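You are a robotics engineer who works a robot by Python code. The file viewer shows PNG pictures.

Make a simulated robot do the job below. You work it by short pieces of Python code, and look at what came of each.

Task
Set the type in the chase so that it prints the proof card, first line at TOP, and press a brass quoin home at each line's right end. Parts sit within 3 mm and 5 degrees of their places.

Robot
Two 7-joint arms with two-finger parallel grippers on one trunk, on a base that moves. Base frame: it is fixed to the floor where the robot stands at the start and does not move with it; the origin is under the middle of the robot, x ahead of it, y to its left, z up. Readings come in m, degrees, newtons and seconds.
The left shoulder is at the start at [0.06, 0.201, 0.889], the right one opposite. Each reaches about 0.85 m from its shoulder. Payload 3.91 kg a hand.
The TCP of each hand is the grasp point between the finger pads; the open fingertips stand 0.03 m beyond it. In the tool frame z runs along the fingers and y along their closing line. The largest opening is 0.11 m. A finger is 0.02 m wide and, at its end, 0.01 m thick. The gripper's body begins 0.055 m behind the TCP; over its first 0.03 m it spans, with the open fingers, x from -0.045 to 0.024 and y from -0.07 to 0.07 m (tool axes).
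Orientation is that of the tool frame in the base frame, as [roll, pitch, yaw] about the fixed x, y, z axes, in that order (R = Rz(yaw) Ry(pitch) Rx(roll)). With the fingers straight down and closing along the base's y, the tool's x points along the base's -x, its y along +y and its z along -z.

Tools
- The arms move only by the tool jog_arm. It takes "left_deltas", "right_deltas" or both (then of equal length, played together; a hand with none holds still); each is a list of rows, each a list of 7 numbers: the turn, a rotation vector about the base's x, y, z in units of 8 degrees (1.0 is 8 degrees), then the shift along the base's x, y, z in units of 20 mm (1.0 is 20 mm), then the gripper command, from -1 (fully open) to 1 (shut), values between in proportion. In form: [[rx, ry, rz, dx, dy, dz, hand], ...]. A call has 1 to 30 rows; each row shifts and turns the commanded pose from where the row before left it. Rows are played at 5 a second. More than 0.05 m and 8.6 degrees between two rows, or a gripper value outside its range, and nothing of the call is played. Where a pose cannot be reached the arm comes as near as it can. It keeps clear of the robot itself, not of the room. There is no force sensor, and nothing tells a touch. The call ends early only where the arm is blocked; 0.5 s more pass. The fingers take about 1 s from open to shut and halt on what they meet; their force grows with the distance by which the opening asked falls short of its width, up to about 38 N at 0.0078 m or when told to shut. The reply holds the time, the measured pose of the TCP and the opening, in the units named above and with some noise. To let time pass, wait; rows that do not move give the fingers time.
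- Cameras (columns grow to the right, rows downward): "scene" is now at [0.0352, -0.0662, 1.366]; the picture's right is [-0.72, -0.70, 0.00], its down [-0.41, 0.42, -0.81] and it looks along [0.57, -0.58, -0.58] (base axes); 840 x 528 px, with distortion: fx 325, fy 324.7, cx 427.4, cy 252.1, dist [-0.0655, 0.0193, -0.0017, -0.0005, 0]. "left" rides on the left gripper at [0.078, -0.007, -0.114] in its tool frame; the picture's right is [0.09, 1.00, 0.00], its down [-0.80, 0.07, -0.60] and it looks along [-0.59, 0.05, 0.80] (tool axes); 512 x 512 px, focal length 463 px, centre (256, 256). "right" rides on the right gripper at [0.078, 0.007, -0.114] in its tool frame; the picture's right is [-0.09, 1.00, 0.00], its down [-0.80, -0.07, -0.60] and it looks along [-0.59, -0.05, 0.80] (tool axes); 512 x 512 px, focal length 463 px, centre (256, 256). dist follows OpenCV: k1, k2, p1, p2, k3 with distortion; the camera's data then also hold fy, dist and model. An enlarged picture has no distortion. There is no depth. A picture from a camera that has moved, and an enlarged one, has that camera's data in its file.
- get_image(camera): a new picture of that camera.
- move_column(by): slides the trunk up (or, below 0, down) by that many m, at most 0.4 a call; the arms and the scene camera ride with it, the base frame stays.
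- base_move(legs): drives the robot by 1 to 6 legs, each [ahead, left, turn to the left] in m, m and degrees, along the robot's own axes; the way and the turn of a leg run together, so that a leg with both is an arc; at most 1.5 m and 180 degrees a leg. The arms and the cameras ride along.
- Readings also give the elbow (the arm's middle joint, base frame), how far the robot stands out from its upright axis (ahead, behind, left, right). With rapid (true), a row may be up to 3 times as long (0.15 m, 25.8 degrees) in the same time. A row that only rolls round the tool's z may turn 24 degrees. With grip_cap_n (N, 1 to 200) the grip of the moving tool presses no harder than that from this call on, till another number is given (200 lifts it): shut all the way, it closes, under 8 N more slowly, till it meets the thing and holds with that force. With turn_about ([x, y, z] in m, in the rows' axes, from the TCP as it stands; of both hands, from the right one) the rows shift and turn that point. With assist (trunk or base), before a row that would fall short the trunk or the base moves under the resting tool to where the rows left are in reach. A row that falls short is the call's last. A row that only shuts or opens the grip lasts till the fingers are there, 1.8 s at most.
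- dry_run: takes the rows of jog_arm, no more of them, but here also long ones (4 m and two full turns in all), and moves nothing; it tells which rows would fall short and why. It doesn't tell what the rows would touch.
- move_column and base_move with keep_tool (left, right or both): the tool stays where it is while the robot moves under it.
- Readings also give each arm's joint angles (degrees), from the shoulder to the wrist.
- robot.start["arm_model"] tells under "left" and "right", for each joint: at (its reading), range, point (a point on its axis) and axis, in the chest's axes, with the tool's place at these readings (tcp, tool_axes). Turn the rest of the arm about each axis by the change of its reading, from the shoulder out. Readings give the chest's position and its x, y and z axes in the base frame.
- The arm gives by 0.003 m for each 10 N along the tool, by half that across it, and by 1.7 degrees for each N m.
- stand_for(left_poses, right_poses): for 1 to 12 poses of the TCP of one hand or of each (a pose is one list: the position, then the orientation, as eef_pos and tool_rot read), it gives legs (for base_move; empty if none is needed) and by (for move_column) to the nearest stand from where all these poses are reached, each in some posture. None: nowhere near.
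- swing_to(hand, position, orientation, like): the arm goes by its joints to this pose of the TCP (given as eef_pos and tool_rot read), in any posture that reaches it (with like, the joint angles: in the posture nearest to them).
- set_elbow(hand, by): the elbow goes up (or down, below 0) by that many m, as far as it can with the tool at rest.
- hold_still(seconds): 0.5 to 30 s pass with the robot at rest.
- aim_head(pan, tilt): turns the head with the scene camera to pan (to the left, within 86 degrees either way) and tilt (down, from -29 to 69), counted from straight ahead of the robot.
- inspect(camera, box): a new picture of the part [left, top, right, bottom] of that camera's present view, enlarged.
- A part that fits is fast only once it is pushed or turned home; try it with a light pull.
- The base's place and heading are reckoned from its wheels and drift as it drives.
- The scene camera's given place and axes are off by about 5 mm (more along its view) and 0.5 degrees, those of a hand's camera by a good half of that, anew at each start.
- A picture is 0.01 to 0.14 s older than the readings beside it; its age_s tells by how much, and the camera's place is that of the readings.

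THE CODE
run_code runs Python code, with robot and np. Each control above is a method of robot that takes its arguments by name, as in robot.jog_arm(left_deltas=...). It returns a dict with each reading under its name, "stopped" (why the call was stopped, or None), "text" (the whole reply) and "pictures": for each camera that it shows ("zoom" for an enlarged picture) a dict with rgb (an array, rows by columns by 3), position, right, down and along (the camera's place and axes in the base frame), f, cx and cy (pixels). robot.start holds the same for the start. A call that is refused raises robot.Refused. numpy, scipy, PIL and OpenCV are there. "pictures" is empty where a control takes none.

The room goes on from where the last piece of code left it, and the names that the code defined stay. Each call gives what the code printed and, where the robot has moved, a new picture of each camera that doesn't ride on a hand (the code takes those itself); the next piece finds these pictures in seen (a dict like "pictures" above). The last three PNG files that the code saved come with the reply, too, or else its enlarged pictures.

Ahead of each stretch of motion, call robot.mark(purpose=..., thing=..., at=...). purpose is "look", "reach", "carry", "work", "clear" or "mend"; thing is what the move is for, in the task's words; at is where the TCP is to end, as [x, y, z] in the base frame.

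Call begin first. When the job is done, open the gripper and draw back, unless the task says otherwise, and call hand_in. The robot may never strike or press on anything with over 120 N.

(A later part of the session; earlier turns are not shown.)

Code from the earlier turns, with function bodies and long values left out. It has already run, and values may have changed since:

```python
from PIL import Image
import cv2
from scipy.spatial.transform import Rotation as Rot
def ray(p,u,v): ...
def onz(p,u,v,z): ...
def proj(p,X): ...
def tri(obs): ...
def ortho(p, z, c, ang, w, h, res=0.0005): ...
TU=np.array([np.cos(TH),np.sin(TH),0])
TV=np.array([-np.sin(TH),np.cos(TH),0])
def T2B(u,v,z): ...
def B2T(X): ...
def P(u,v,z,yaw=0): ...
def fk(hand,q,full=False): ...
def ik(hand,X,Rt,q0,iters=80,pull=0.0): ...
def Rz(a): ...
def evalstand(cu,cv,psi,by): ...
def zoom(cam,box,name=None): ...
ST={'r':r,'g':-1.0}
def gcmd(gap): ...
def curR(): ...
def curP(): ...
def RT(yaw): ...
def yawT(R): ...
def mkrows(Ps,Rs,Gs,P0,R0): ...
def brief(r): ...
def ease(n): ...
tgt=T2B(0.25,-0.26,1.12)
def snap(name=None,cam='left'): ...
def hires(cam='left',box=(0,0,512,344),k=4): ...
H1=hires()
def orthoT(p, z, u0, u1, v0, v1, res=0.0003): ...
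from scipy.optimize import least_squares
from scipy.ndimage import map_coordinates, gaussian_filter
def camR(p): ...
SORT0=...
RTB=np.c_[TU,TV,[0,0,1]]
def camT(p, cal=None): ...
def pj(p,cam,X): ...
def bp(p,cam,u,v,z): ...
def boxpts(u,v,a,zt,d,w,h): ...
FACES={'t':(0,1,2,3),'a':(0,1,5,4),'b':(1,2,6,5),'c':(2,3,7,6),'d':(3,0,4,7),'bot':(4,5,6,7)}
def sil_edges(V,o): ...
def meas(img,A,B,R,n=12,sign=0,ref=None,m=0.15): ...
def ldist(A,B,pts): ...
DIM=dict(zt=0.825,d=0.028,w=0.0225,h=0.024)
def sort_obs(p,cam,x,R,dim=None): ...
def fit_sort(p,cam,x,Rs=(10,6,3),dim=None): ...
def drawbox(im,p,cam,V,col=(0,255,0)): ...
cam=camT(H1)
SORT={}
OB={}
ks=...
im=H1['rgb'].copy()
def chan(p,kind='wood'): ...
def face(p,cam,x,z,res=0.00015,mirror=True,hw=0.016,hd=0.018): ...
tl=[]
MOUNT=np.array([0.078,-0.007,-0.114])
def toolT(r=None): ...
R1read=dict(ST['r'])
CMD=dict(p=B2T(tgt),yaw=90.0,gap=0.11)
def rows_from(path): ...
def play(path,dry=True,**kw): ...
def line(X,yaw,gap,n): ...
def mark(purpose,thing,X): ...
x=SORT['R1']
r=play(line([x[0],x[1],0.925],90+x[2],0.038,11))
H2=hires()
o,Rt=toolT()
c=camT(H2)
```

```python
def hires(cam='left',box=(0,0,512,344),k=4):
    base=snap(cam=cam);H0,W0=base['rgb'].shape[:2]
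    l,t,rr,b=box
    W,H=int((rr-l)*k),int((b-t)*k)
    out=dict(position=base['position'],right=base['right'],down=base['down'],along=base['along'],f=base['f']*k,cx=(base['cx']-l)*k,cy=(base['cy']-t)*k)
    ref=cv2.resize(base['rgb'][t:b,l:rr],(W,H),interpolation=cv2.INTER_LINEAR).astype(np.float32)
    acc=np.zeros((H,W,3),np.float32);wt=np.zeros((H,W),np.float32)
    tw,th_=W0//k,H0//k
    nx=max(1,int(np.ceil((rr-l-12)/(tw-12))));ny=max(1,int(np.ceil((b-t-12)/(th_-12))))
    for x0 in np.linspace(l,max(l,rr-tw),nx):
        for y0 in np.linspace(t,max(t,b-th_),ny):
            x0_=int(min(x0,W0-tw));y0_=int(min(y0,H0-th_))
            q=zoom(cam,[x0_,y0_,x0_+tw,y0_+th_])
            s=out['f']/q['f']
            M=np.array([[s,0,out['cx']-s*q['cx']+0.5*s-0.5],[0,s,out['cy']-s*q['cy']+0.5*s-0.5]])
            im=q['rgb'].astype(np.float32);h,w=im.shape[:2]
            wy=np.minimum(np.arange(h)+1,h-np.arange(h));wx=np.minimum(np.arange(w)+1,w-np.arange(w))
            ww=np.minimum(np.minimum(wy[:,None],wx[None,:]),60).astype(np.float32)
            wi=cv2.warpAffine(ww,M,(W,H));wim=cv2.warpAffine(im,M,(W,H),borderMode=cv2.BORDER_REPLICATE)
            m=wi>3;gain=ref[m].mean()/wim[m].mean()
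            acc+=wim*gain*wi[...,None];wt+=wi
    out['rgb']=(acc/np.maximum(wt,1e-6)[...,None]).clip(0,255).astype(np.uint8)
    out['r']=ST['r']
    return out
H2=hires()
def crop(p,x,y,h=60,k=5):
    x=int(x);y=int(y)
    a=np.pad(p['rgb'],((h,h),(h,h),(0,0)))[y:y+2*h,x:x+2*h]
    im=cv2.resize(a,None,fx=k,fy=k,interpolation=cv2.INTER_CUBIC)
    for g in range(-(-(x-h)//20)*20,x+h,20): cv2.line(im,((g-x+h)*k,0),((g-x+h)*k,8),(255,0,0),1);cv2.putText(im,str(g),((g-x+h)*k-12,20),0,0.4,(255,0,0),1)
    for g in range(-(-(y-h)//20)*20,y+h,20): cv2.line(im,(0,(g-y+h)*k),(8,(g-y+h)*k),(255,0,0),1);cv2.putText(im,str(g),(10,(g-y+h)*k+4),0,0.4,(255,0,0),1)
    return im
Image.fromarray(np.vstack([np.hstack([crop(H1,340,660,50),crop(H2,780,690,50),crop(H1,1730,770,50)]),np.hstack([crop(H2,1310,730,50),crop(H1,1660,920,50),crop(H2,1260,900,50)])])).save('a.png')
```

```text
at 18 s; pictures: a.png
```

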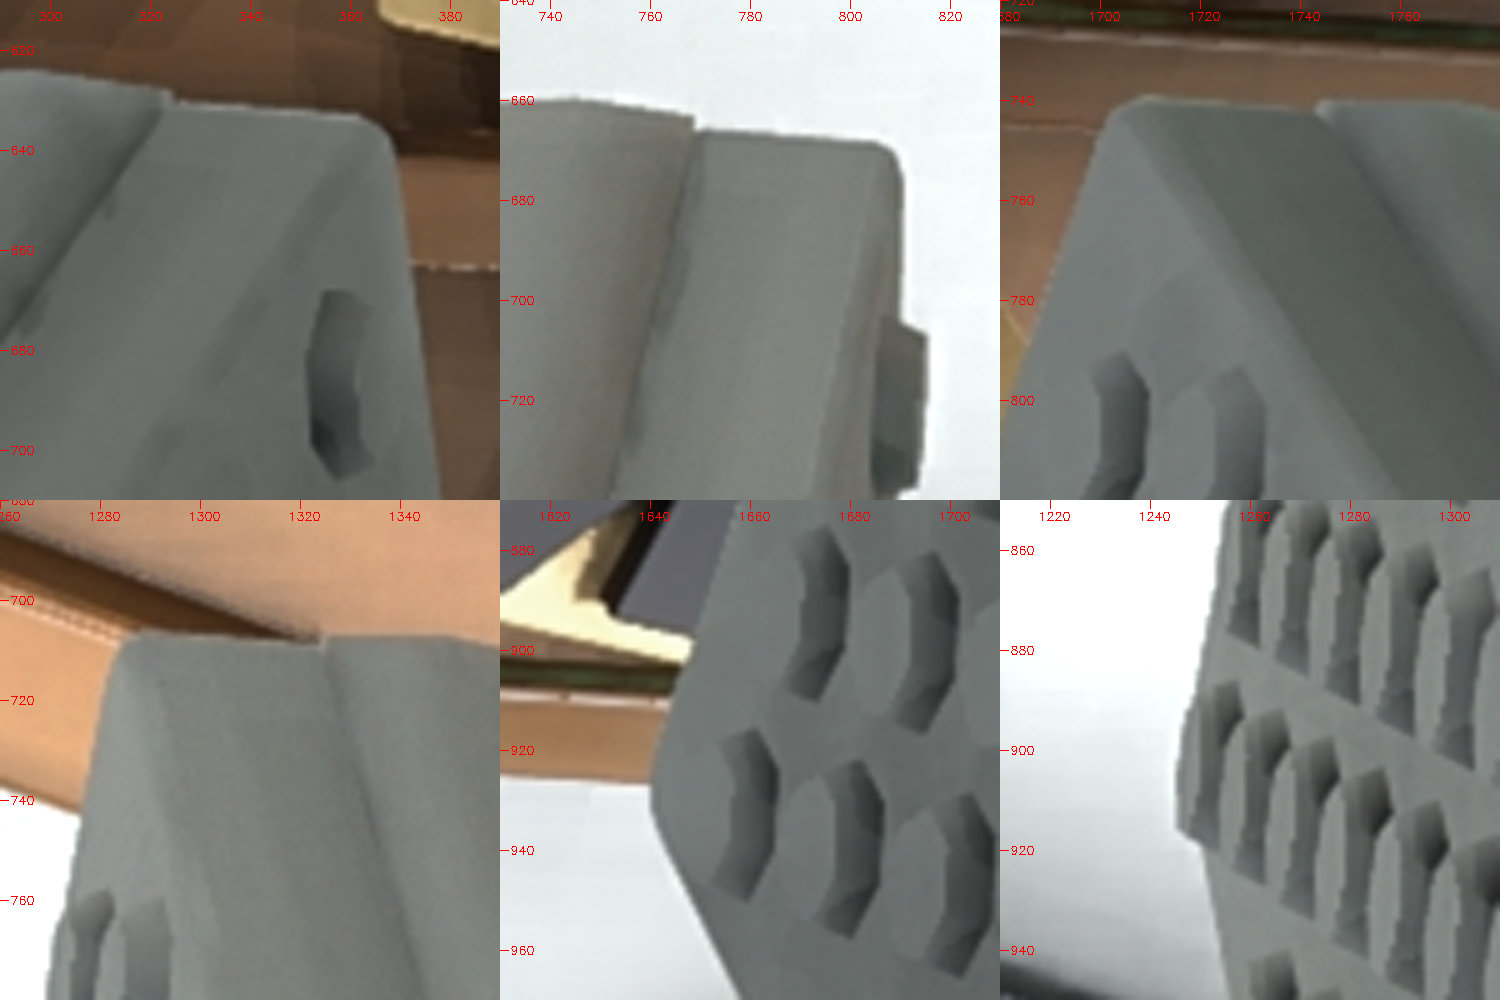

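```python
def cray(p,u,v): return np.array([(u-p['cx'])/p['f'],(v-p['cy'])/p['f'],1.])
RC=np.array([[0.0872,0.9962,0.0],[-0.8015,0.0701,-0.5939],[-0.5917,0.0518,0.8045]]).T  # camera axes in tool frame (columns)
U_,_,V_=np.linalg.svd(RC);RC=U_@V_
obs=[((324.5,630),-1,0.1102),((769,665.5),-1,0.0378),((1324.5,709),1,0.0378),((1743,742),1,0.1102)]
def f(y,w):
    M=y[:3];a=y[3];ydir=Rot.from_rotvec(y[4:7]).as_matrix()@RC.T[:,1]
    o=[]
    for (u,v),s,g in obs:
        X=M+s*(a+g/2)*ydir;o+=[H1['cx']+H1['f']*X[0]/X[2]-u,H1['cy']+H1['f']*X[1]/X[2]-v]
    return np.r_[np.array(o)/0.5,y[4:7]/np.radians(w)]
for w in (0.01,0.25,2):
    s=least_squares(f,np.r_[0,-0.03,0.16,0.003,0,0,0],args=(w,),x_scale='jac')
    print(w,'mid in tool',RC@s.x[:3]+MOUNT,'a',s.x[3],np.degrees(s.x[4:]),s.fun[:8].round(1))
NOTCH=s.x[:3]
# far corner of the right pad's tip
c2=camT(H2)
for k in ['R1','N','B','Y','F']:
    out=[]
    for zt in (0.820,0.825,0.830):
        dm=dict(DIM,zt=zt)
        x1,_,e1=fit_sort(H1,camT(H1),SORT[k],(10,6,3),dm);x2,_,e2=fit_sort(H2,c2,SORT[k],(40,20,10,5),dm);out.append(((x2-x1)*[1000,1000,1]).round(2).tolist()+[round(e2,1)])
    print(k,out)
im=H2['rgb'].copy()
for k in ['R1','N','B','Y','F','S']: drawbox(im,H2,c2,boxpts(*SORT[k],**DIM))
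Image.fromarray(im[:1000]).save('a.png')
```

```text
0.01 mid in tool [0.0091 0.0011 0.0273] a 0.004409973652657748 [ 0.0004 -0.0004 -0.0072] [ 1.1 -0.8 -1.  -1.1 -1.1  0.5  1.   1.5]
0.25 mid in tool [0.0091 0.0011 0.0273] a 0.004413653424096357 [ 0.0196 -0.2089 -0.0951] [ 0.2  0.3 -0.2 -0.6 -0.2  0.1  0.2  0.2]
2 mid in tool [0.0091 0.0011 0.0273] a 0.004414670336758221 [ 0.024  -0.2633 -0.106 ] [-0.   0.3  0.  -0.5 -0.   0.1 -0.   0.1]
R1 [[-2.91, -3.49, -0.88, np.float64(0.1)], [-1.84, -2.36, -0.44, np.float64(0.1)], [-1.0, -1.37, 0.2, np.float64(0.6)]]
N [[3.49, -4.2, 1.96, np.float64(0.3)], [-2.78, -2.42, 0.52, np.float64(0.3)], [-1.13, -1.3, 0.48, np.float64(1.1)]]
B [[4.83, -1.52, 19.43, np.float64(2.1)], [-4.17, -2.27, 0.27, np.float64(0.3)], [-1.62, -1.08, -0.2, np.float64(0.1)]]
Y [[-4.96, -5.42, 3.86, np.float64(1.2)], [-3.15, -3.47, 2.02, np.float64(0.8)], [-1.33, -1.58, -0.04, np.float64(0.5)]]
F [[-0.38, -3.56, -1.64, np.float64(0.1)], [-0.47, -2.44, -0.08, np.float64(0.3)], [-0.57, -1.48, 0.25, np.float64(0.3)]]
at 18 s; pictures: none, as the robot has not moved
```

```python
FOBS=obs
def finger_res(cal,y):
    # y: notch x, z in the tool frame, and its offset a
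    Rc=RC@Rot.from_rotvec(cal[3:]).as_matrix();oc=MOUNT+RC@cal[:3];o=[]
    for (u,v),s,g in FOBS:
        X=Rc.T@(np.array([y[0],s*(y[2]+g/2),y[1]])-oc);o+=[H1['cx']+H1['f']*X[0]/X[2]-u,H1['cy']+H1['f']*X[1]/X[2]-v]
    return np.array(o)/0.6
CAL=np.zeros(6);DIM['zt']=0.835
c1=camT(H1)
for k in ks:
    X=c1[0][:2]+(SORT[k][:2]-c1[0][:2])*(c1[0][2]-0.835)/(c1[0][2]-0.825);SORT[k][:2]=X
DIM.update(d=0.0275,w=0.0216,h=0.020)
vs=[(H1,ks),(H2,['R1','N','B','Y','F','S'])]
for it in range(3):
    O=[]
    for j,(p,kk) in enumerate(vs):
        for k in kk:
            x,ob,e=fit_sort(p,camT(p,CAL),SORT[k],(6,3) if j==0 else (14,8,5));O.append((j,ks.index(k),ob))
    def f(y):
        cal=y[:6];dm=dict(zt=y[6],d=y[7],w=y[8],h=y[9]);o=[]
        cams=[camT(p,cal) for p,_ in vs]
        for j,i,ob in O:
            Pp=pj(vs[j][0],cams[j],boxpts(*y[13+3*i:16+3*i],**dm));o+=[ldist(Pp[e[0]],Pp[e[1]],pts)/2 for e,pts in ob]
        return np.concatenate(o+[finger_res(cal,y[10:13]),cal[:3]/0.002,cal[3:]/np.radians(0.25)])
    s=least_squares(f,np.r_[CAL,DIM['zt'],DIM['d'],DIM['w'],DIM['h'],0.009,0.028,0.0044,np.concatenate([SORT[k] for k in ks])],loss='soft_l1',x_scale='jac')
    CAL=s.x[:6];DIM.update(zt=s.x[6],d=s.x[7],w=s.x[8],h=s.x[9])
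    for i,k in enumerate(ks): SORT[k]=s.x[13+3*i:16+3*i].copy()
    sd=np.sqrt(np.diag(np.linalg.inv(s.jac.T@s.jac)))
    print('cal tool-shift',RC@CAL[:3],np.degrees(CAL[3:]),s.x[6:13],np.median(np.abs(s.fun))*2,'\n sd',sd[:13])
print(SORT['R1'])
im=H2['rgb'].copy()
for k in ['R1','N','B','Y','F','S']: drawbox(im,H2,camT(H2,CAL),boxpts(*SORT[k],**DIM))
Image.fromarray(im[:1000]).save('a.png')
```

```text
cal tool-shift [-0.0014 -0.0016  0.    ] [0.0523 0.1777 0.097 ] [0.8327 0.0278 0.0218 0.0201 0.0079 0.0274 0.0044] 0.23513762926002085 
 sd [0.0003 0.0017 0.0019 0.0003 0.0014 0.0006 0.0023 0.     0.0001 0.0001 0.0013 0.0023 0.0001]
cal tool-shift [-0.0015 -0.0017 -0.    ] [0.052  0.1887 0.0997] [0.8327 0.0278 0.0218 0.02   0.0078 0.0274 0.0044] 0.24992377434307142 
 sd [0.0003 0.0018 0.002  0.0003 0.0014 0.0006 0.0023 0.     0.0001 0.0001 0.0013 0.0023 0.0001]
cal tool-shift [-0.0015 -0.0017 -0.    ] [0.0521 0.1903 0.1001] [0.8327 0.0278 0.0218 0.02   0.0077 0.0274 0.0044] 0.25176940556763727 
 sd [0.0003 0.0018 0.002  0.0003 0.0014 0.0006 0.0024 0.     0.0001 0.0001 0.0013 0.0023 0.0001]
[ 0.2869 -0.1045 17.1393]
at 18 s; pictures: none, as the robot has not moved
```

```python
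def triT(ob,cal=None):
    cal=CAL if cal is None else cal
    A=np.zeros((3,3));b=np.zeros(3);rs=[]
    for p,u,v in ob:
        o,R=camT(p,cal);d=R@cray(p,u,v);d/=np.linalg.norm(d);M=np.eye(3)-np.outer(d,d);A+=M;b+=M@o;rs.append((o,M))
    X=np.linalg.solve(A,b)
    return X,[round(float(np.linalg.norm(M@(X-o))),4) for o,M in rs]
for n,a,b in [('c1far',(662,1050),(527,884)),('c2far',(827.2,1058.4),(843,984)),('c2near',(929.6,1064.4),(1030,1043)),('c3far',(990.4,1067.2),(1135,1077)),('y1far',(670.4,1072.4),(524,934)),('y3near',(1086,1094),(1258,1158)),('outer far',(563.5,1044.5),(329,822)),('base corner',(569,968),(381,676))]:
    print(n,*triT([(H1,*a),(H2,*b)]))
Rc=RC@Rot.from_rotvec(CAL[3:]).as_matrix();oc=MOUNT+RC@CAL[:3]
for (u,v),y in [((1700,742),.0557),((1640,931),.0557),((368,634),-.0557),((394,822),-.0557)]:
    d=Rc@cray(H1,u,v);print(oc+d*(y-oc[1])/d[1])
Image.fromarray(H2['rgb'][640:1340,300:1400]).resize((1650,1050),Image.BICUBIC).save('a.png')
```

```text
c1far [ 0.3286 -0.0145  0.8201] [0.0001, 0.0001]
c2far [ 0.2823 -0.0158  0.8208] [0.0, 0.0]
c2near [ 0.2536 -0.0172  0.8223] [0.0, 0.0]
c3far [ 0.2364 -0.0171  0.8217] [0.0002, 0.0002]
y1far [ 0.3273 -0.0024  0.8149] [0.0, 0.0]
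y3near [ 0.2075 -0.0028  0.8125] [0.0001, 0.0001]
outer far [ 0.3558 -0.0145  0.8207] [0.0001, 0.0001]
base corner [ 0.3557 -0.0314  0.8077] [0.0001, 0.0001]
[0.0076 0.0557 0.0271]
[-0.0112  0.0557  0.0262]
[ 0.0082 -0.0557  0.0264]
[-0.0097 -0.0557  0.0268]
at 18 s; pictures: a.png
```

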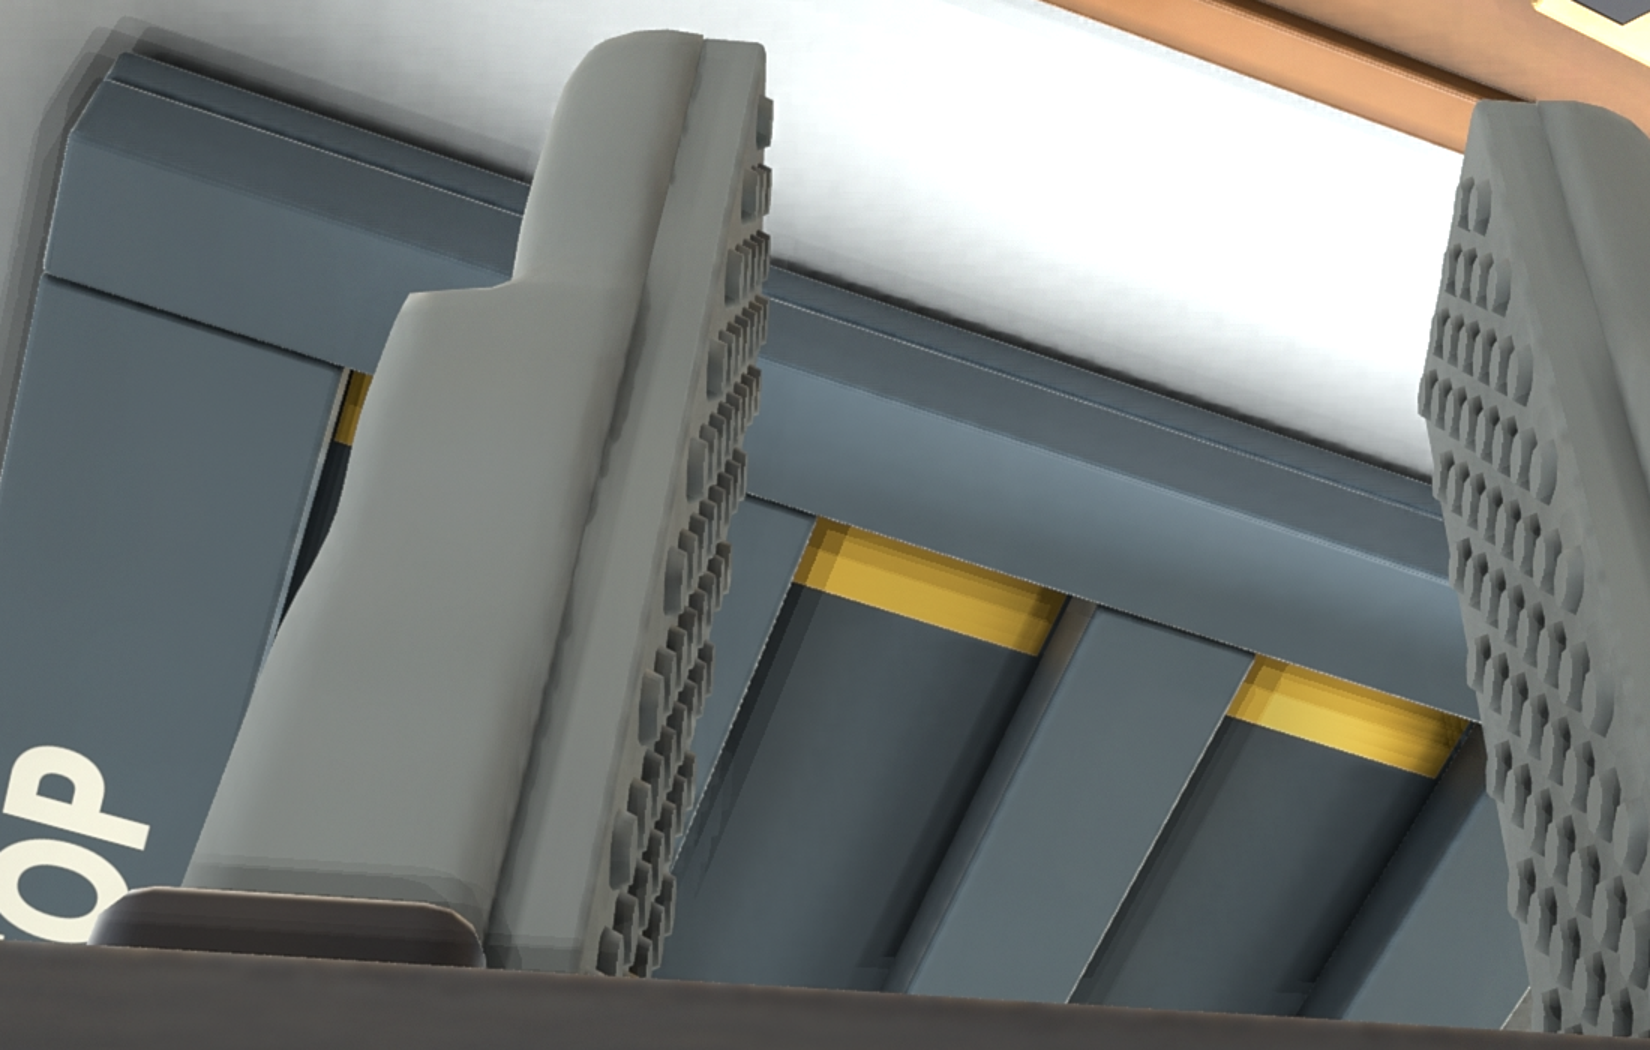

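```python
def finger_res(cal,y):
    Rc=RC@Rot.from_rotvec(cal[3:]).as_matrix();oc=MOUNT+RC@cal[:3];o=[]
    for (u,v),s,g in FOBS:
        X=Rc.T@(np.array([y[0],s*(y[2]+g/2),y[1]])-oc);o+=[H1['cx']+H1['f']*X[0]/X[2]-u,H1['cy']+H1['f']*X[1]/X[2]-v]
    xs=[]
    for (u,v),yy in [((1700,742),.0557),((1640,931),.0557),((368,634),-.0557),((394,822),-.0557)]:
        d=Rc@cray(H1,u,v);xs.append((oc+d*(yy-oc[1])/d[1])[0])
    return np.r_[np.array(o)/0.6,np.mean(xs)/0.0005]
s=least_squares(f,s.x,loss='soft_l1',x_scale='jac')
CAL=s.x[:6];DIM.update(zt=s.x[6],d=s.x[7],w=s.x[8],h=s.x[9]);FY=s.x[10:13]
for i,k in enumerate(ks): SORT[k]=s.x[13+3*i:16+3*i].copy()
print('cal',RC@CAL[:3],np.degrees(CAL[3:]),s.x[6:13],SORT['R1'])
def actual(p):
    o,R=camT(p);Rt=R@RC.T
    x=-Rt[:,0]
    return o-Rt@MOUNT,np.degrees(np.arctan2(x[1],x[0])),Rt
def wrap(a): return (a+180)%360-180
a,ay,Ra=actual(H2);print('actual',a,ay,Ra[:,2],'cmd',CMD)
OFF=a-CMD['p'];OFFY=wrap(ay-CMD['yaw']);print(OFF,OFFY,actual(H1)[:2])
def timed(D,vmax=0.032,wmax=8.3,acc=2.0,dec=3.0):
    # D: dense rows of u,v,z,yaw,gap -> rows at 5/s, easing in and out
    D=np.array(D,float);d=np.diff(D,axis=0)
    c=np.maximum(np.maximum(np.linalg.norm(d[:,:3],axis=1)/vmax,np.abs(d[:,3])/wmax),1e-9)
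    s=np.r_[0,np.cumsum(c)];n=int(np.ceil(s[-1]+(acc+dec)/2))
    while True:
        t=np.linspace(0,n,n*50+1);v=np.minimum(1,np.minimum(t/acc,(n-t)/dec));S=np.r_[0,np.cumsum((v[1:]+v[:-1])/2)]/50
        if S[-1]>=s[-1]-1e-6: break
        n+=1
    sk=S[50::50]*s[-1]/S[-1]
    Q=np.c_[[np.interp(sk,s,D[:,j]) for j in range(5)]].T
    return [(q[:3],q[3],q[4]) for q in Q]
def straight(X,yaw,gap,**kw):
    return timed([np.r_[CMD['p'],CMD['yaw'],CMD['gap']],np.r_[X,yaw,gap]],**kw)
def arc(X,yaw,gap,ztop,zclear,up=True,start=None,**kw):
    # rise straight to zclear, round over at ztop, come straight down to X
    p,y,g=start or (CMD['p'],CMD['yaw'],CMD['gap']);X=np.array(X,float)
    za=max(p[2],zclear[0]);zb=max(X[2],zclear[1])
    t=np.linspace(0,1,200);h=t*t*(3-2*t)
    xy=p[:2]+(X[:2]-p[:2])*h[:,None]
    base=za+(zb-za)*h;z=base+(ztop-base)*np.sin(np.pi*t)**0.8
    D=np.c_[xy,z,y+(yaw-y)*h,g+(gap-g)*np.clip(h*1.5,0,1)]
    return timed(np.r_[[np.r_[p,y,g]],D,[np.r_[X,yaw,gap]]],**kw)
ZG=DIM['zt']-0.007+FY[1];print('ZG',ZG)
x=SORT['R1'];X=np.array([x[0],x[1],ZG])
mark('reach','type R',X)
r=play(straight(X-OFF,90+x[2]-OFFY,0.038,vmax=0.02));brief(r)
H3=hires(box=(128,80,400,300));print(actual(H3)[:2],X,90+x[2])
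im=H3['rgb'].copy();drawbox(im,H3,camT(H3,CAL),boxpts(*x,**DIM));Image.fromarray(im).save('a.png')
```

```text
cal [-0.0004 -0.0015  0.    ] [0.0531 0.1248 0.0914] [0.8325 0.0278 0.0218 0.02   0.0088 0.0274 0.0044] [ 0.2872 -0.1055 17.1293]
actual [ 0.287  -0.0981  0.9265] 107.52284416292486 [-0.0015  0.0011 -1.    ] cmd {'p': array([ 0.2875, -0.1008,  0.925 ]), 'yaw': np.float64(107.58843911794034), 'gap': np.float64(0.03799999999999999)}
[-0.0004  0.0026  0.0015] -0.0655949550154844 (array([ 0.2481, -0.2588,  1.1211]), np.float64(89.997971233678))
ZG 0.8529112957974153
t 19.6 stop None T [ 0.2867 -0.1057  0.852 ] yaw 107.6 rot [179.9, 0.1, -143.3] gap 0.0378 
  q [-11.6, 40.7, -30.1, 95.4, -0.6, 43.8, 117.5] elb [ 0.074 -0.065  1.282] chest z 1.0276
(array([ 0.2858, -0.1034,  0.8531]), np.float64(107.48735142462023)) [ 0.2872 -0.1055  0.8529] 107.12932509490324
at 20 s; pictures: scene, a.png
```

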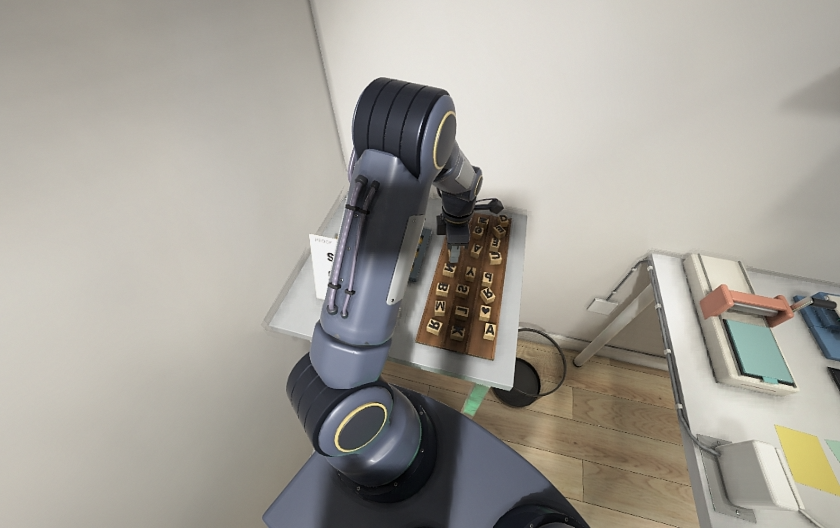

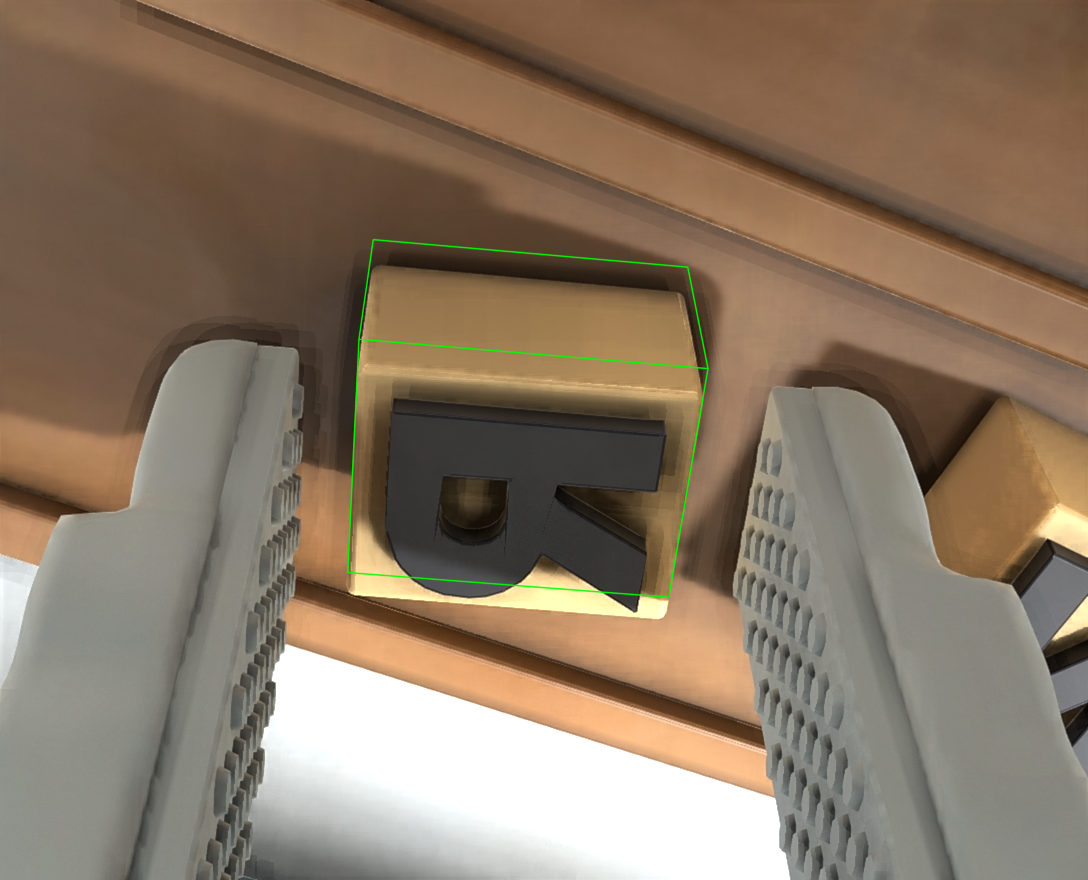

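```python
for i in range(3):
    q=robot.get_image(camera='left');p=q['pictures']['left'];print(actual(p)[:2],p['age_s'],q['taken'],q['text'])
z_=zoom('left',[200,100,328,228]);print(actual(z_)[:2])
print(r['text'])
H3b=hires(box=(128,80,400,300))
print(np.abs(H3b['rgb'].astype(float)-H3['rgb']).mean())
for p in (H1,H2,H3,H3b):
    rr=p.get('r',R1read);o,Rt=toolT(rr);c=camT(p);print(Rt.T@(c[0]-o),np.degrees(Rot.from_matrix(Rt.T@c[1]@RC.T).as_rotvec()))
```

```text
(array([ 0.2858, -0.1034,  0.8531]), np.float64(107.48735142462023)) 0.019  taken
(array([ 0.2858, -0.1034,  0.8531]), np.float64(107.48735142462023)) 0.019  taken
(array([ 0.2858, -0.1034,  0.8531]), np.float64(107.48735142462023)) 0.019  taken
(array([ 0.2858, -0.1034,  0.8531]), np.float64(107.48735142462023))
clock: 19.6
left_eef_pos: [0.5799, -0.6895, 0.852]
left_tool_rot: [179.9, 0.1, -143.3]
left_finger_gap: 0.0378
left_joint angles: [-11.6, 40.7, -30.1, 95.4, -0.6, 43.8, 117.5]
left_elbow: [0.5484, -0.4752, 1.2818]
right_eef_pos: [-0.1209, -0.4726, 1.2528]
right_tool_rot: [179.8, -0.2, 88.0]
right_finger_gap: 0.1104
right_joint angles: [33.0, -6.4, 15.9, 68.7, -18.5, 110.3, -24.7]
right_elbow: [0.0129, -0.2122, 1.3512]
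left joints allow a turn about the tool's z of: [330.0, -100.0]
trunk travel left (down, up): [-0.471, 0.119]
robot x, y, heading: [0.3074, -0.1931, -91.8]
stands out: [0.569, 0.287, 0.342, 0.49]
chest position: [0.3084, -0.1927, 1.0276]
chest axes: [[-0.0329, -0.9995, -0.0015], [0.9995, -0.0329, 0.0003], [-0.0003, -0.0015, 1.0]]
head pan, tilt: [36.1, 51.9]
0.875610308043672
[ 0.0793 -0.0059 -0.1149] [ 0.0551 -0.0609 -0.098 ]
[ 0.0783 -0.0062 -0.1151] [0.037  0.0152 0.0772]
[ 0.0754 -0.0067 -0.1152] [0.0093 0.0789 0.1128]
[ 0.0754 -0.0067 -0.1152] [0.0093 0.0789 0.1128]
at 20 s; pictures: 106_zoom.png, 107_zoom.png, 108_zoom.png
```

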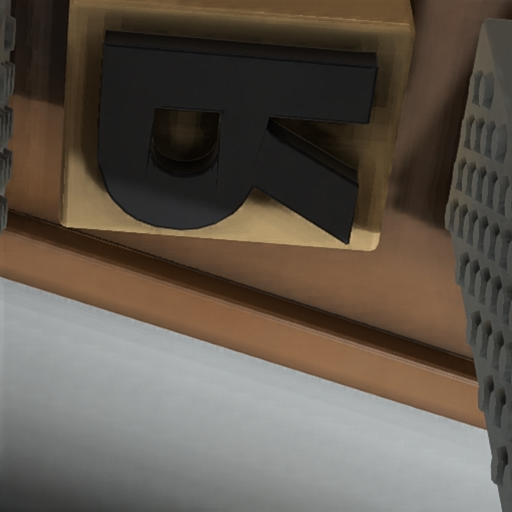

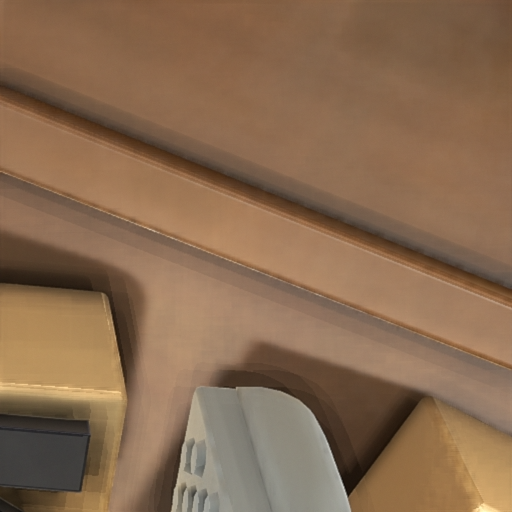

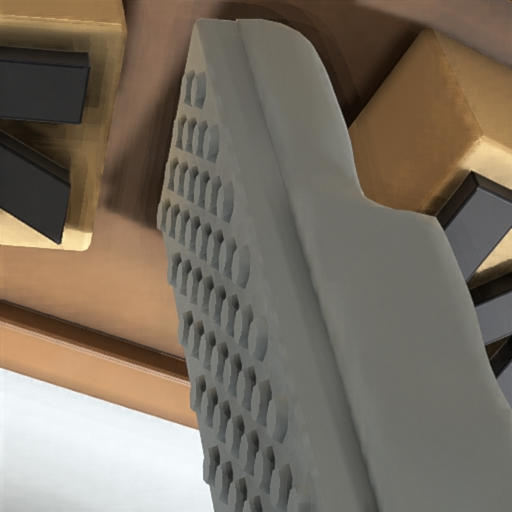

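```python
H1['r']=R1read
def camT(p,cal=None,dp=None):
    o,Rt=toolT(p['r'])
    if dp is not None: o=o+dp[:3];Rt=Rot.from_rotvec(dp[3:6]).as_matrix()@Rt
    o=o+Rt@MOUNT;R=Rt@RC
    if cal is not None:
        o=o+R@cal[:3];R=R@Rot.from_rotvec(cal[3:6]).as_matrix()
    return o,R
vs=[(H1,ks),(H2,['R1','N','B','Y','F','S']),(H3,['R1'])]
def bundle(vs,sp=0.0004,sr=0.05,R0=(14,8,5),iters=2):
    global CAL,FY
    kk_=sorted({k for _,kk in vs for k in kk});nv=len(vs)
    for it in range(iters):
        O=[]
        for j,(p,kk) in enumerate(vs):
            for k in kk:
                x,ob,e=fit_sort(p,camT(p,CAL),SORT[k],(10,6,3) if j==0 else R0);O.append((j,kk_.index(k),ob))
        n0=13+6*nv
        def f(y):
            cal=y[:6];dm=dict(zt=y[6],d=y[7],w=y[8],h=y[9]);o=[]
            dp=y[13:n0].reshape(nv,6)
            cams=[camT(p,cal,dp[j]) for j,(p,_) in enumerate(vs)]
            for j,i,ob in O:
                Pp=pj(vs[j][0],cams[j],boxpts(*y[n0+3*i:n0+3+3*i],**dm));o+=[ldist(Pp[e[0]],Pp[e[1]],pts)/1.5 for e,pts in ob]
            return np.concatenate(o+[finger_res(cal,y[10:13]),cal[:3]/0.002,cal[3:]/np.radians(0.25),dp[:,:3].ravel()/sp,dp[:,3:].ravel()/np.radians(sr)])
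        s=least_squares(f,np.r_[CAL,DIM['zt'],DIM['d'],DIM['w'],DIM['h'],FY,np.zeros(6*nv),np.concatenate([SORT[k] for k in kk_])],loss='soft_l1',x_scale='jac')
        CAL=s.x[:6];DIM.update(zt=s.x[6],d=s.x[7],w=s.x[8],h=s.x[9]);FY=s.x[10:13]
        for i,k in enumerate(kk_): SORT[k]=s.x[n0+3*i:n0+3+3*i].copy()
    dp=s.x[13:n0].reshape(nv,6)
    print('cal',RC@CAL[:3],np.degrees(CAL[3:]),'dims',s.x[6:13]*1000,'res',np.median(np.abs(s.fun))*1.5,'\n dp mm',(dp[:,:3]*1000).round(2).tolist(),np.degrees(dp[:,3:]).round(2).tolist())
    return dp
dp=bundle(vs,R0=(25,14,8,5),iters=3);print(SORT['R1'],toolT()[0])
im=H3['rgb'].copy();drawbox(im,H3,camT(H3,CAL),boxpts(*SORT['R1'],**DIM));Image.fromarray(im[200:700,200:900]).save('a.png')
```

```text
cal [-0.     -0.0017  0.    ] [-0.0182  0.1855  0.0903] dims [831.6186  27.756   21.7568  20.0281   9.0807  27.3249   4.4133] res 0.25521262570194136 
 dp mm [[-0.08, -0.5, -0.2], [-0.11, 0.02, -0.1], [0.21, 0.42, 0.37]] [[-0.01, 0.01, 0.09], [0.01, -0.01, -0.05], [0.0, 0.0, -0.01]]
[ 0.2876 -0.1052 17.3412] [ 0.2867 -0.1057  0.852 ]
at 20 s; pictures: a.png
```

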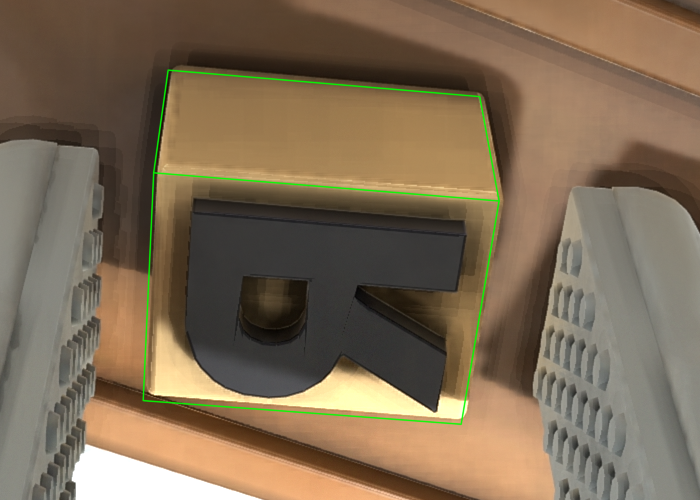

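```python
def grip(gap,**kw): return play([(CMD['p'],CMD['yaw'],gap)],dry=False,**kw)
r=grip(0.023);brief(r)
H4=hires(box=(128,110,400,260))
OFF=toolT()[0]-CMD['p'];print(OFF)
mark('carry','type R to line 1',[0.316,0.122,0.852])
r=play(arc(np.array([0.316,0.10,0.93])-OFF,91.5,0.023,0.932,(0.878,0.93)));brief(r)
H5=hires();Image.fromarray(H5['rgb']).save('h5.png');Image.fromarray(H4['rgb']).save('a.png')
print(toolT()[0]-CMD['p'])
```

```text
t 20.7 stop None T [ 0.2869 -0.1053  0.8521] yaw 107.0 rot [179.8, -0.1, -143.9] gap 0.0271 
  q [-11.4, 40.7, -30.0, 95.3, -0.7, 43.8, 117.0] elb [ 0.074 -0.065  1.282] chest z 1.0277
[-0.0007  0.0028  0.0007]
t 24.0 stop None T [0.3178 0.0988 0.9293] yaw 91.8 rot [180.0, 0.2, -159.1] gap 0.0271 
  q [10.9, 29.8, -30.5, 81.8, -1.7, 59.8, 77.1] elb [0.054 0.029 1.292] chest z 1.0276
[0.0011 0.0017 0.    ]
at 24 s; pictures: scene, a.png
```

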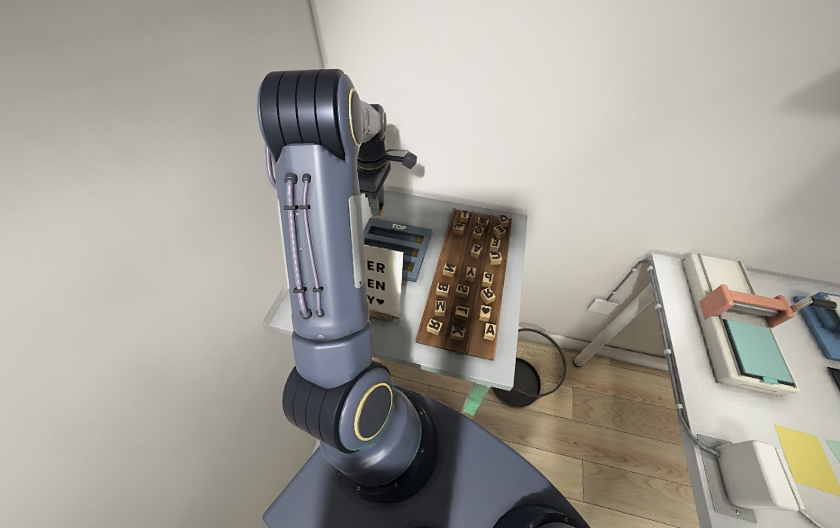

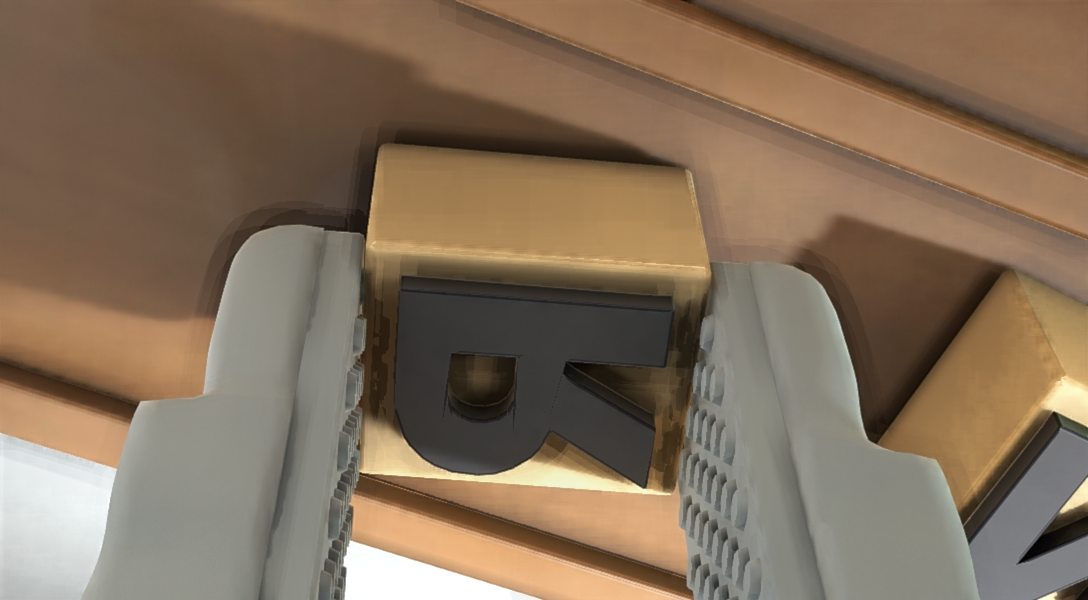

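View /workdir/runs/start0/h5.png

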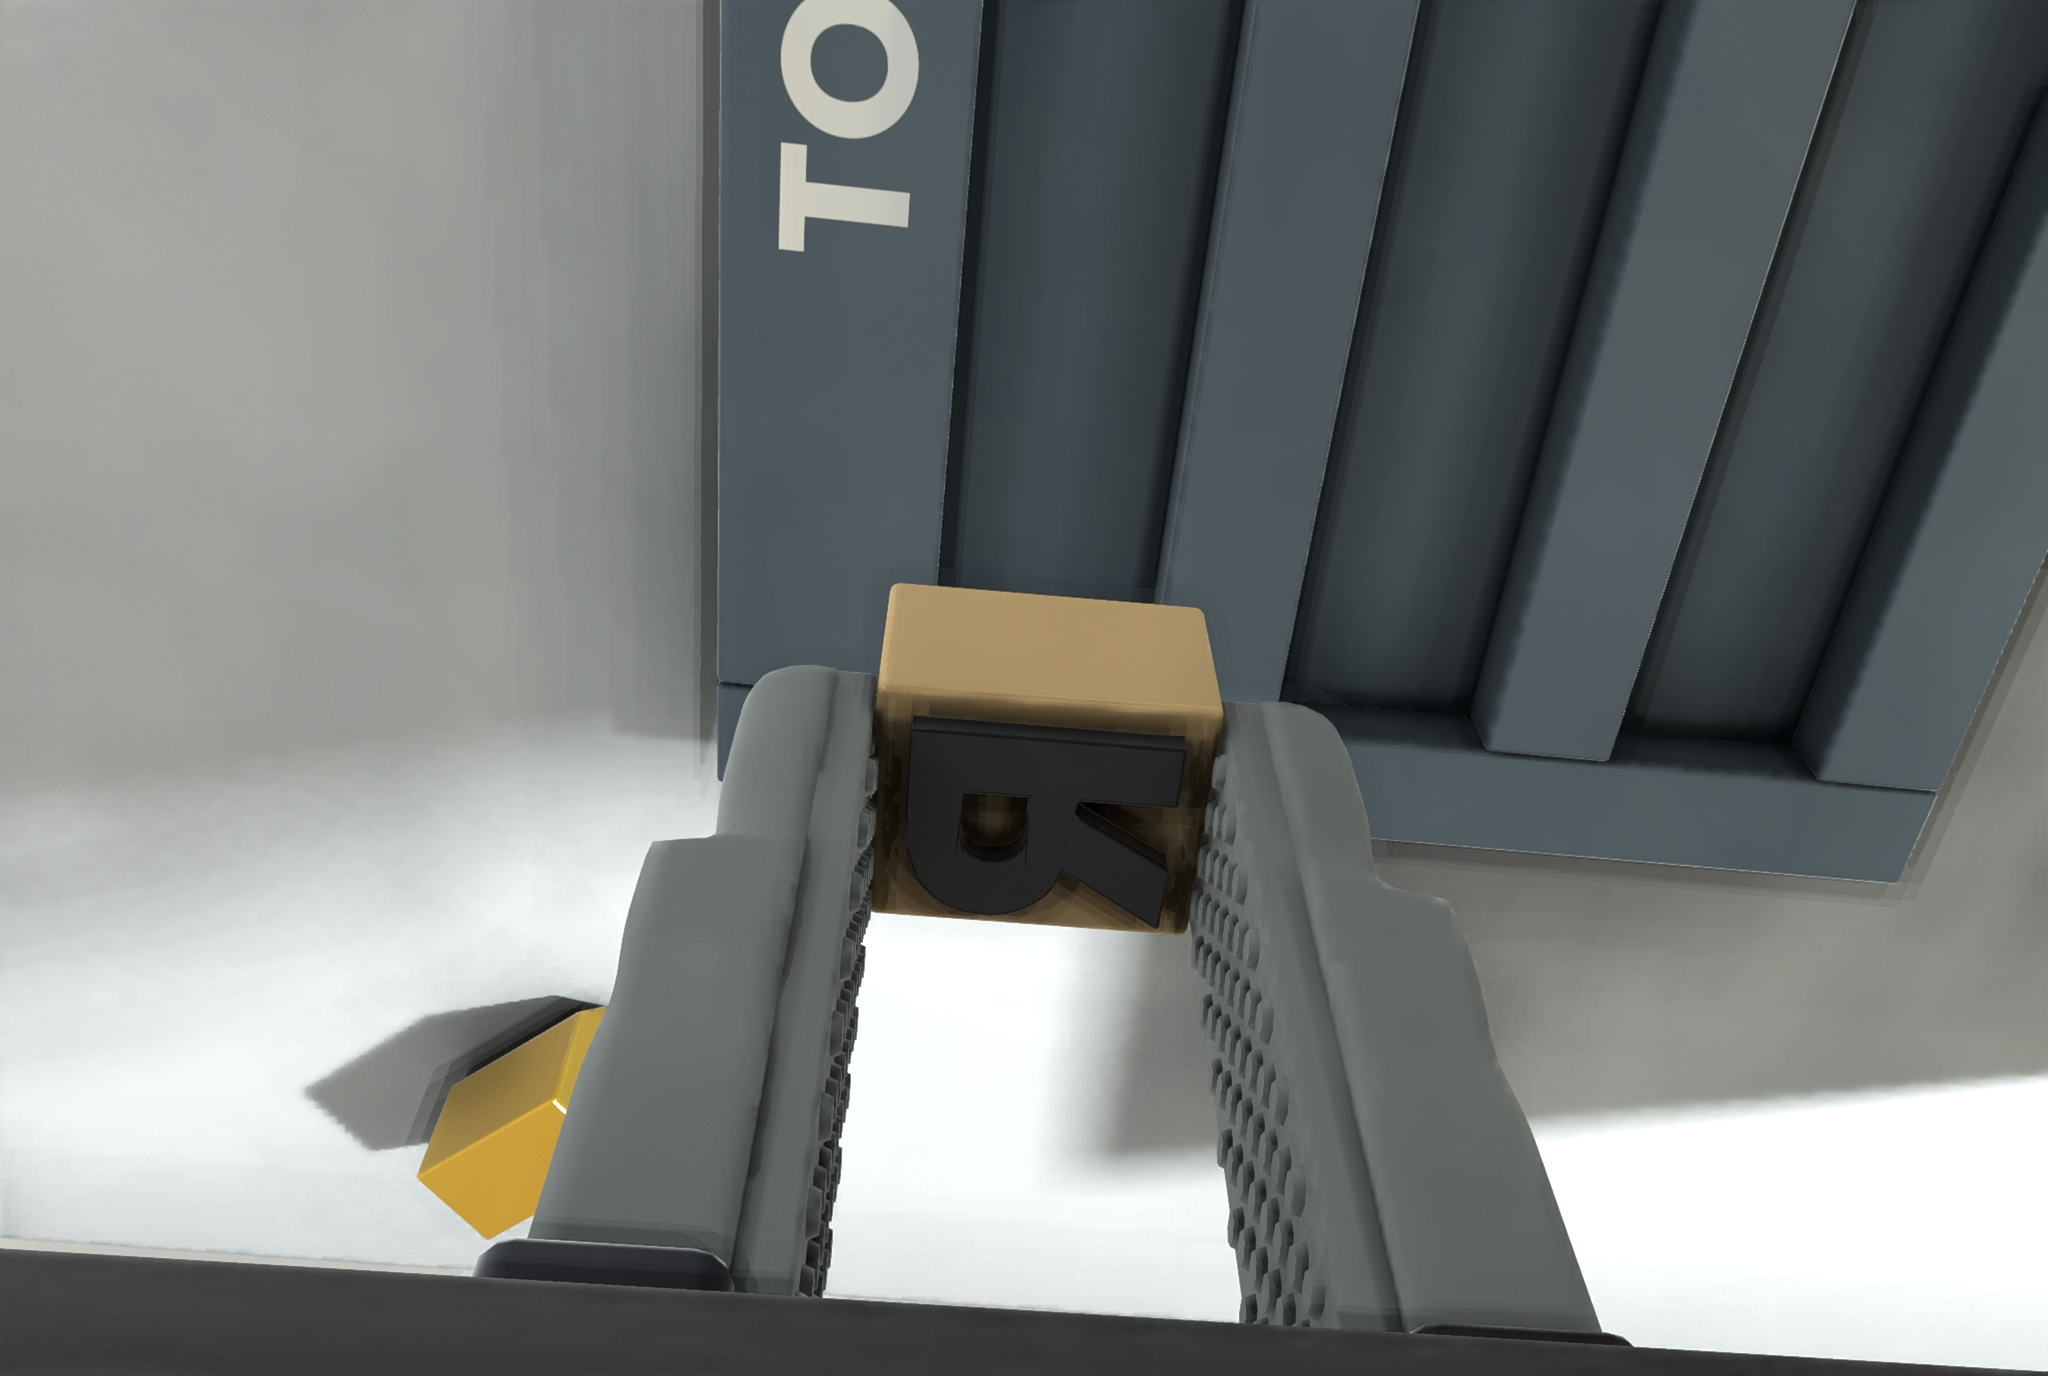

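```python
c5=camT(H5,CAL)
for n,(u,v) in dict(outer_far0=(720,10),outer_far1=(718,681),c1far0=(982,10),c1far1=(938,580),c1near0=(1247,10),c1near1=(1163,598),c2far0=(1417,10),c2far1=(1281,698),c2near0=(1668,10),c2near1=(1490,750),c3far0=(1853,10),c3far1=(1611,760),c3near1=(1818,780),outer_near1=(1937,792),outl=(1897,882)).items():
    print(n,bp(H5,c5,u,v,0.8205))
for n,a,b in [('c1far',(662,1050),(527,884)),('c2far',(827.2,1058.4),(843,984)),('c2near',(929.6,1064.4),(1030,1043)),('c3far',(990.4,1067.2),(1135,1077)),('y1far',(670.4,1072.4),(524,934)),('y3near',(1086,1094),(1258,1158)),('outer far',(563.5,1044.5),(329,822)),('base corner',(569,968),(381,676))]:
    print(n,*triT([(H1,*a),(H2,*b)]))
print('P corner',triT([(H1,600,1230),(H2,305,1180)]))
im=H5['rgb'][560:900,1250:2000].astype(float);Image.fromarray((np.clip(im/140,0,1)**0.7*255).astype(np.uint8)).resize((1500,680),Image.BICUBIC).save('a.png')
```

```text
outer_far0 [0.3566 0.0555 0.8205]
outer_far1 [0.3552 0.134  0.8205]
c1far0 [0.329  0.0521 0.8205]
c1far1 [0.3277 0.1166 0.8205]
c1near0 [0.301  0.0488 0.8205]
c1near1 [0.299  0.1156 0.8205]
c2far0 [0.283  0.0467 0.8205]
c2far1 [0.2812 0.1277 0.8205]
c2near0 [0.2565 0.0435 0.8205]
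c2near1 [0.2516 0.132  0.8205]
c3far0 [0.2369 0.0411 0.8205]
c3far1 [0.2349 0.1315 0.8205]
c3near1 [0.2058 0.1312 0.8205]
outer_near1 [0.1889 0.1311 0.8205]
outl [0.1886 0.1457 0.8205]
c1far [ 0.3291 -0.0183  0.8236] [0.0001, 0.0001]
c2far [ 0.2835 -0.0183  0.8227] [0.0001, 0.0001]
c2near [ 0.2549 -0.0194  0.8236] [0.0001, 0.0001]
c3far [ 0.2379 -0.0191  0.8229] [0.0, 0.0]
y1far [ 0.3278 -0.0066  0.8188] [0.0, 0.0]
y3near [ 0.2091 -0.0049  0.8137] [0.0003, 0.0003]
outer far [ 0.3555 -0.0198  0.8262] [0.0, 0.0]
base corner [ 0.3559 -0.0345  0.8107] [0.0003, 0.0003]
P corner (array([0.3488, 0.0501, 0.8228]), [0.0014, 0.0014])
at 24 s; pictures: a.png
```

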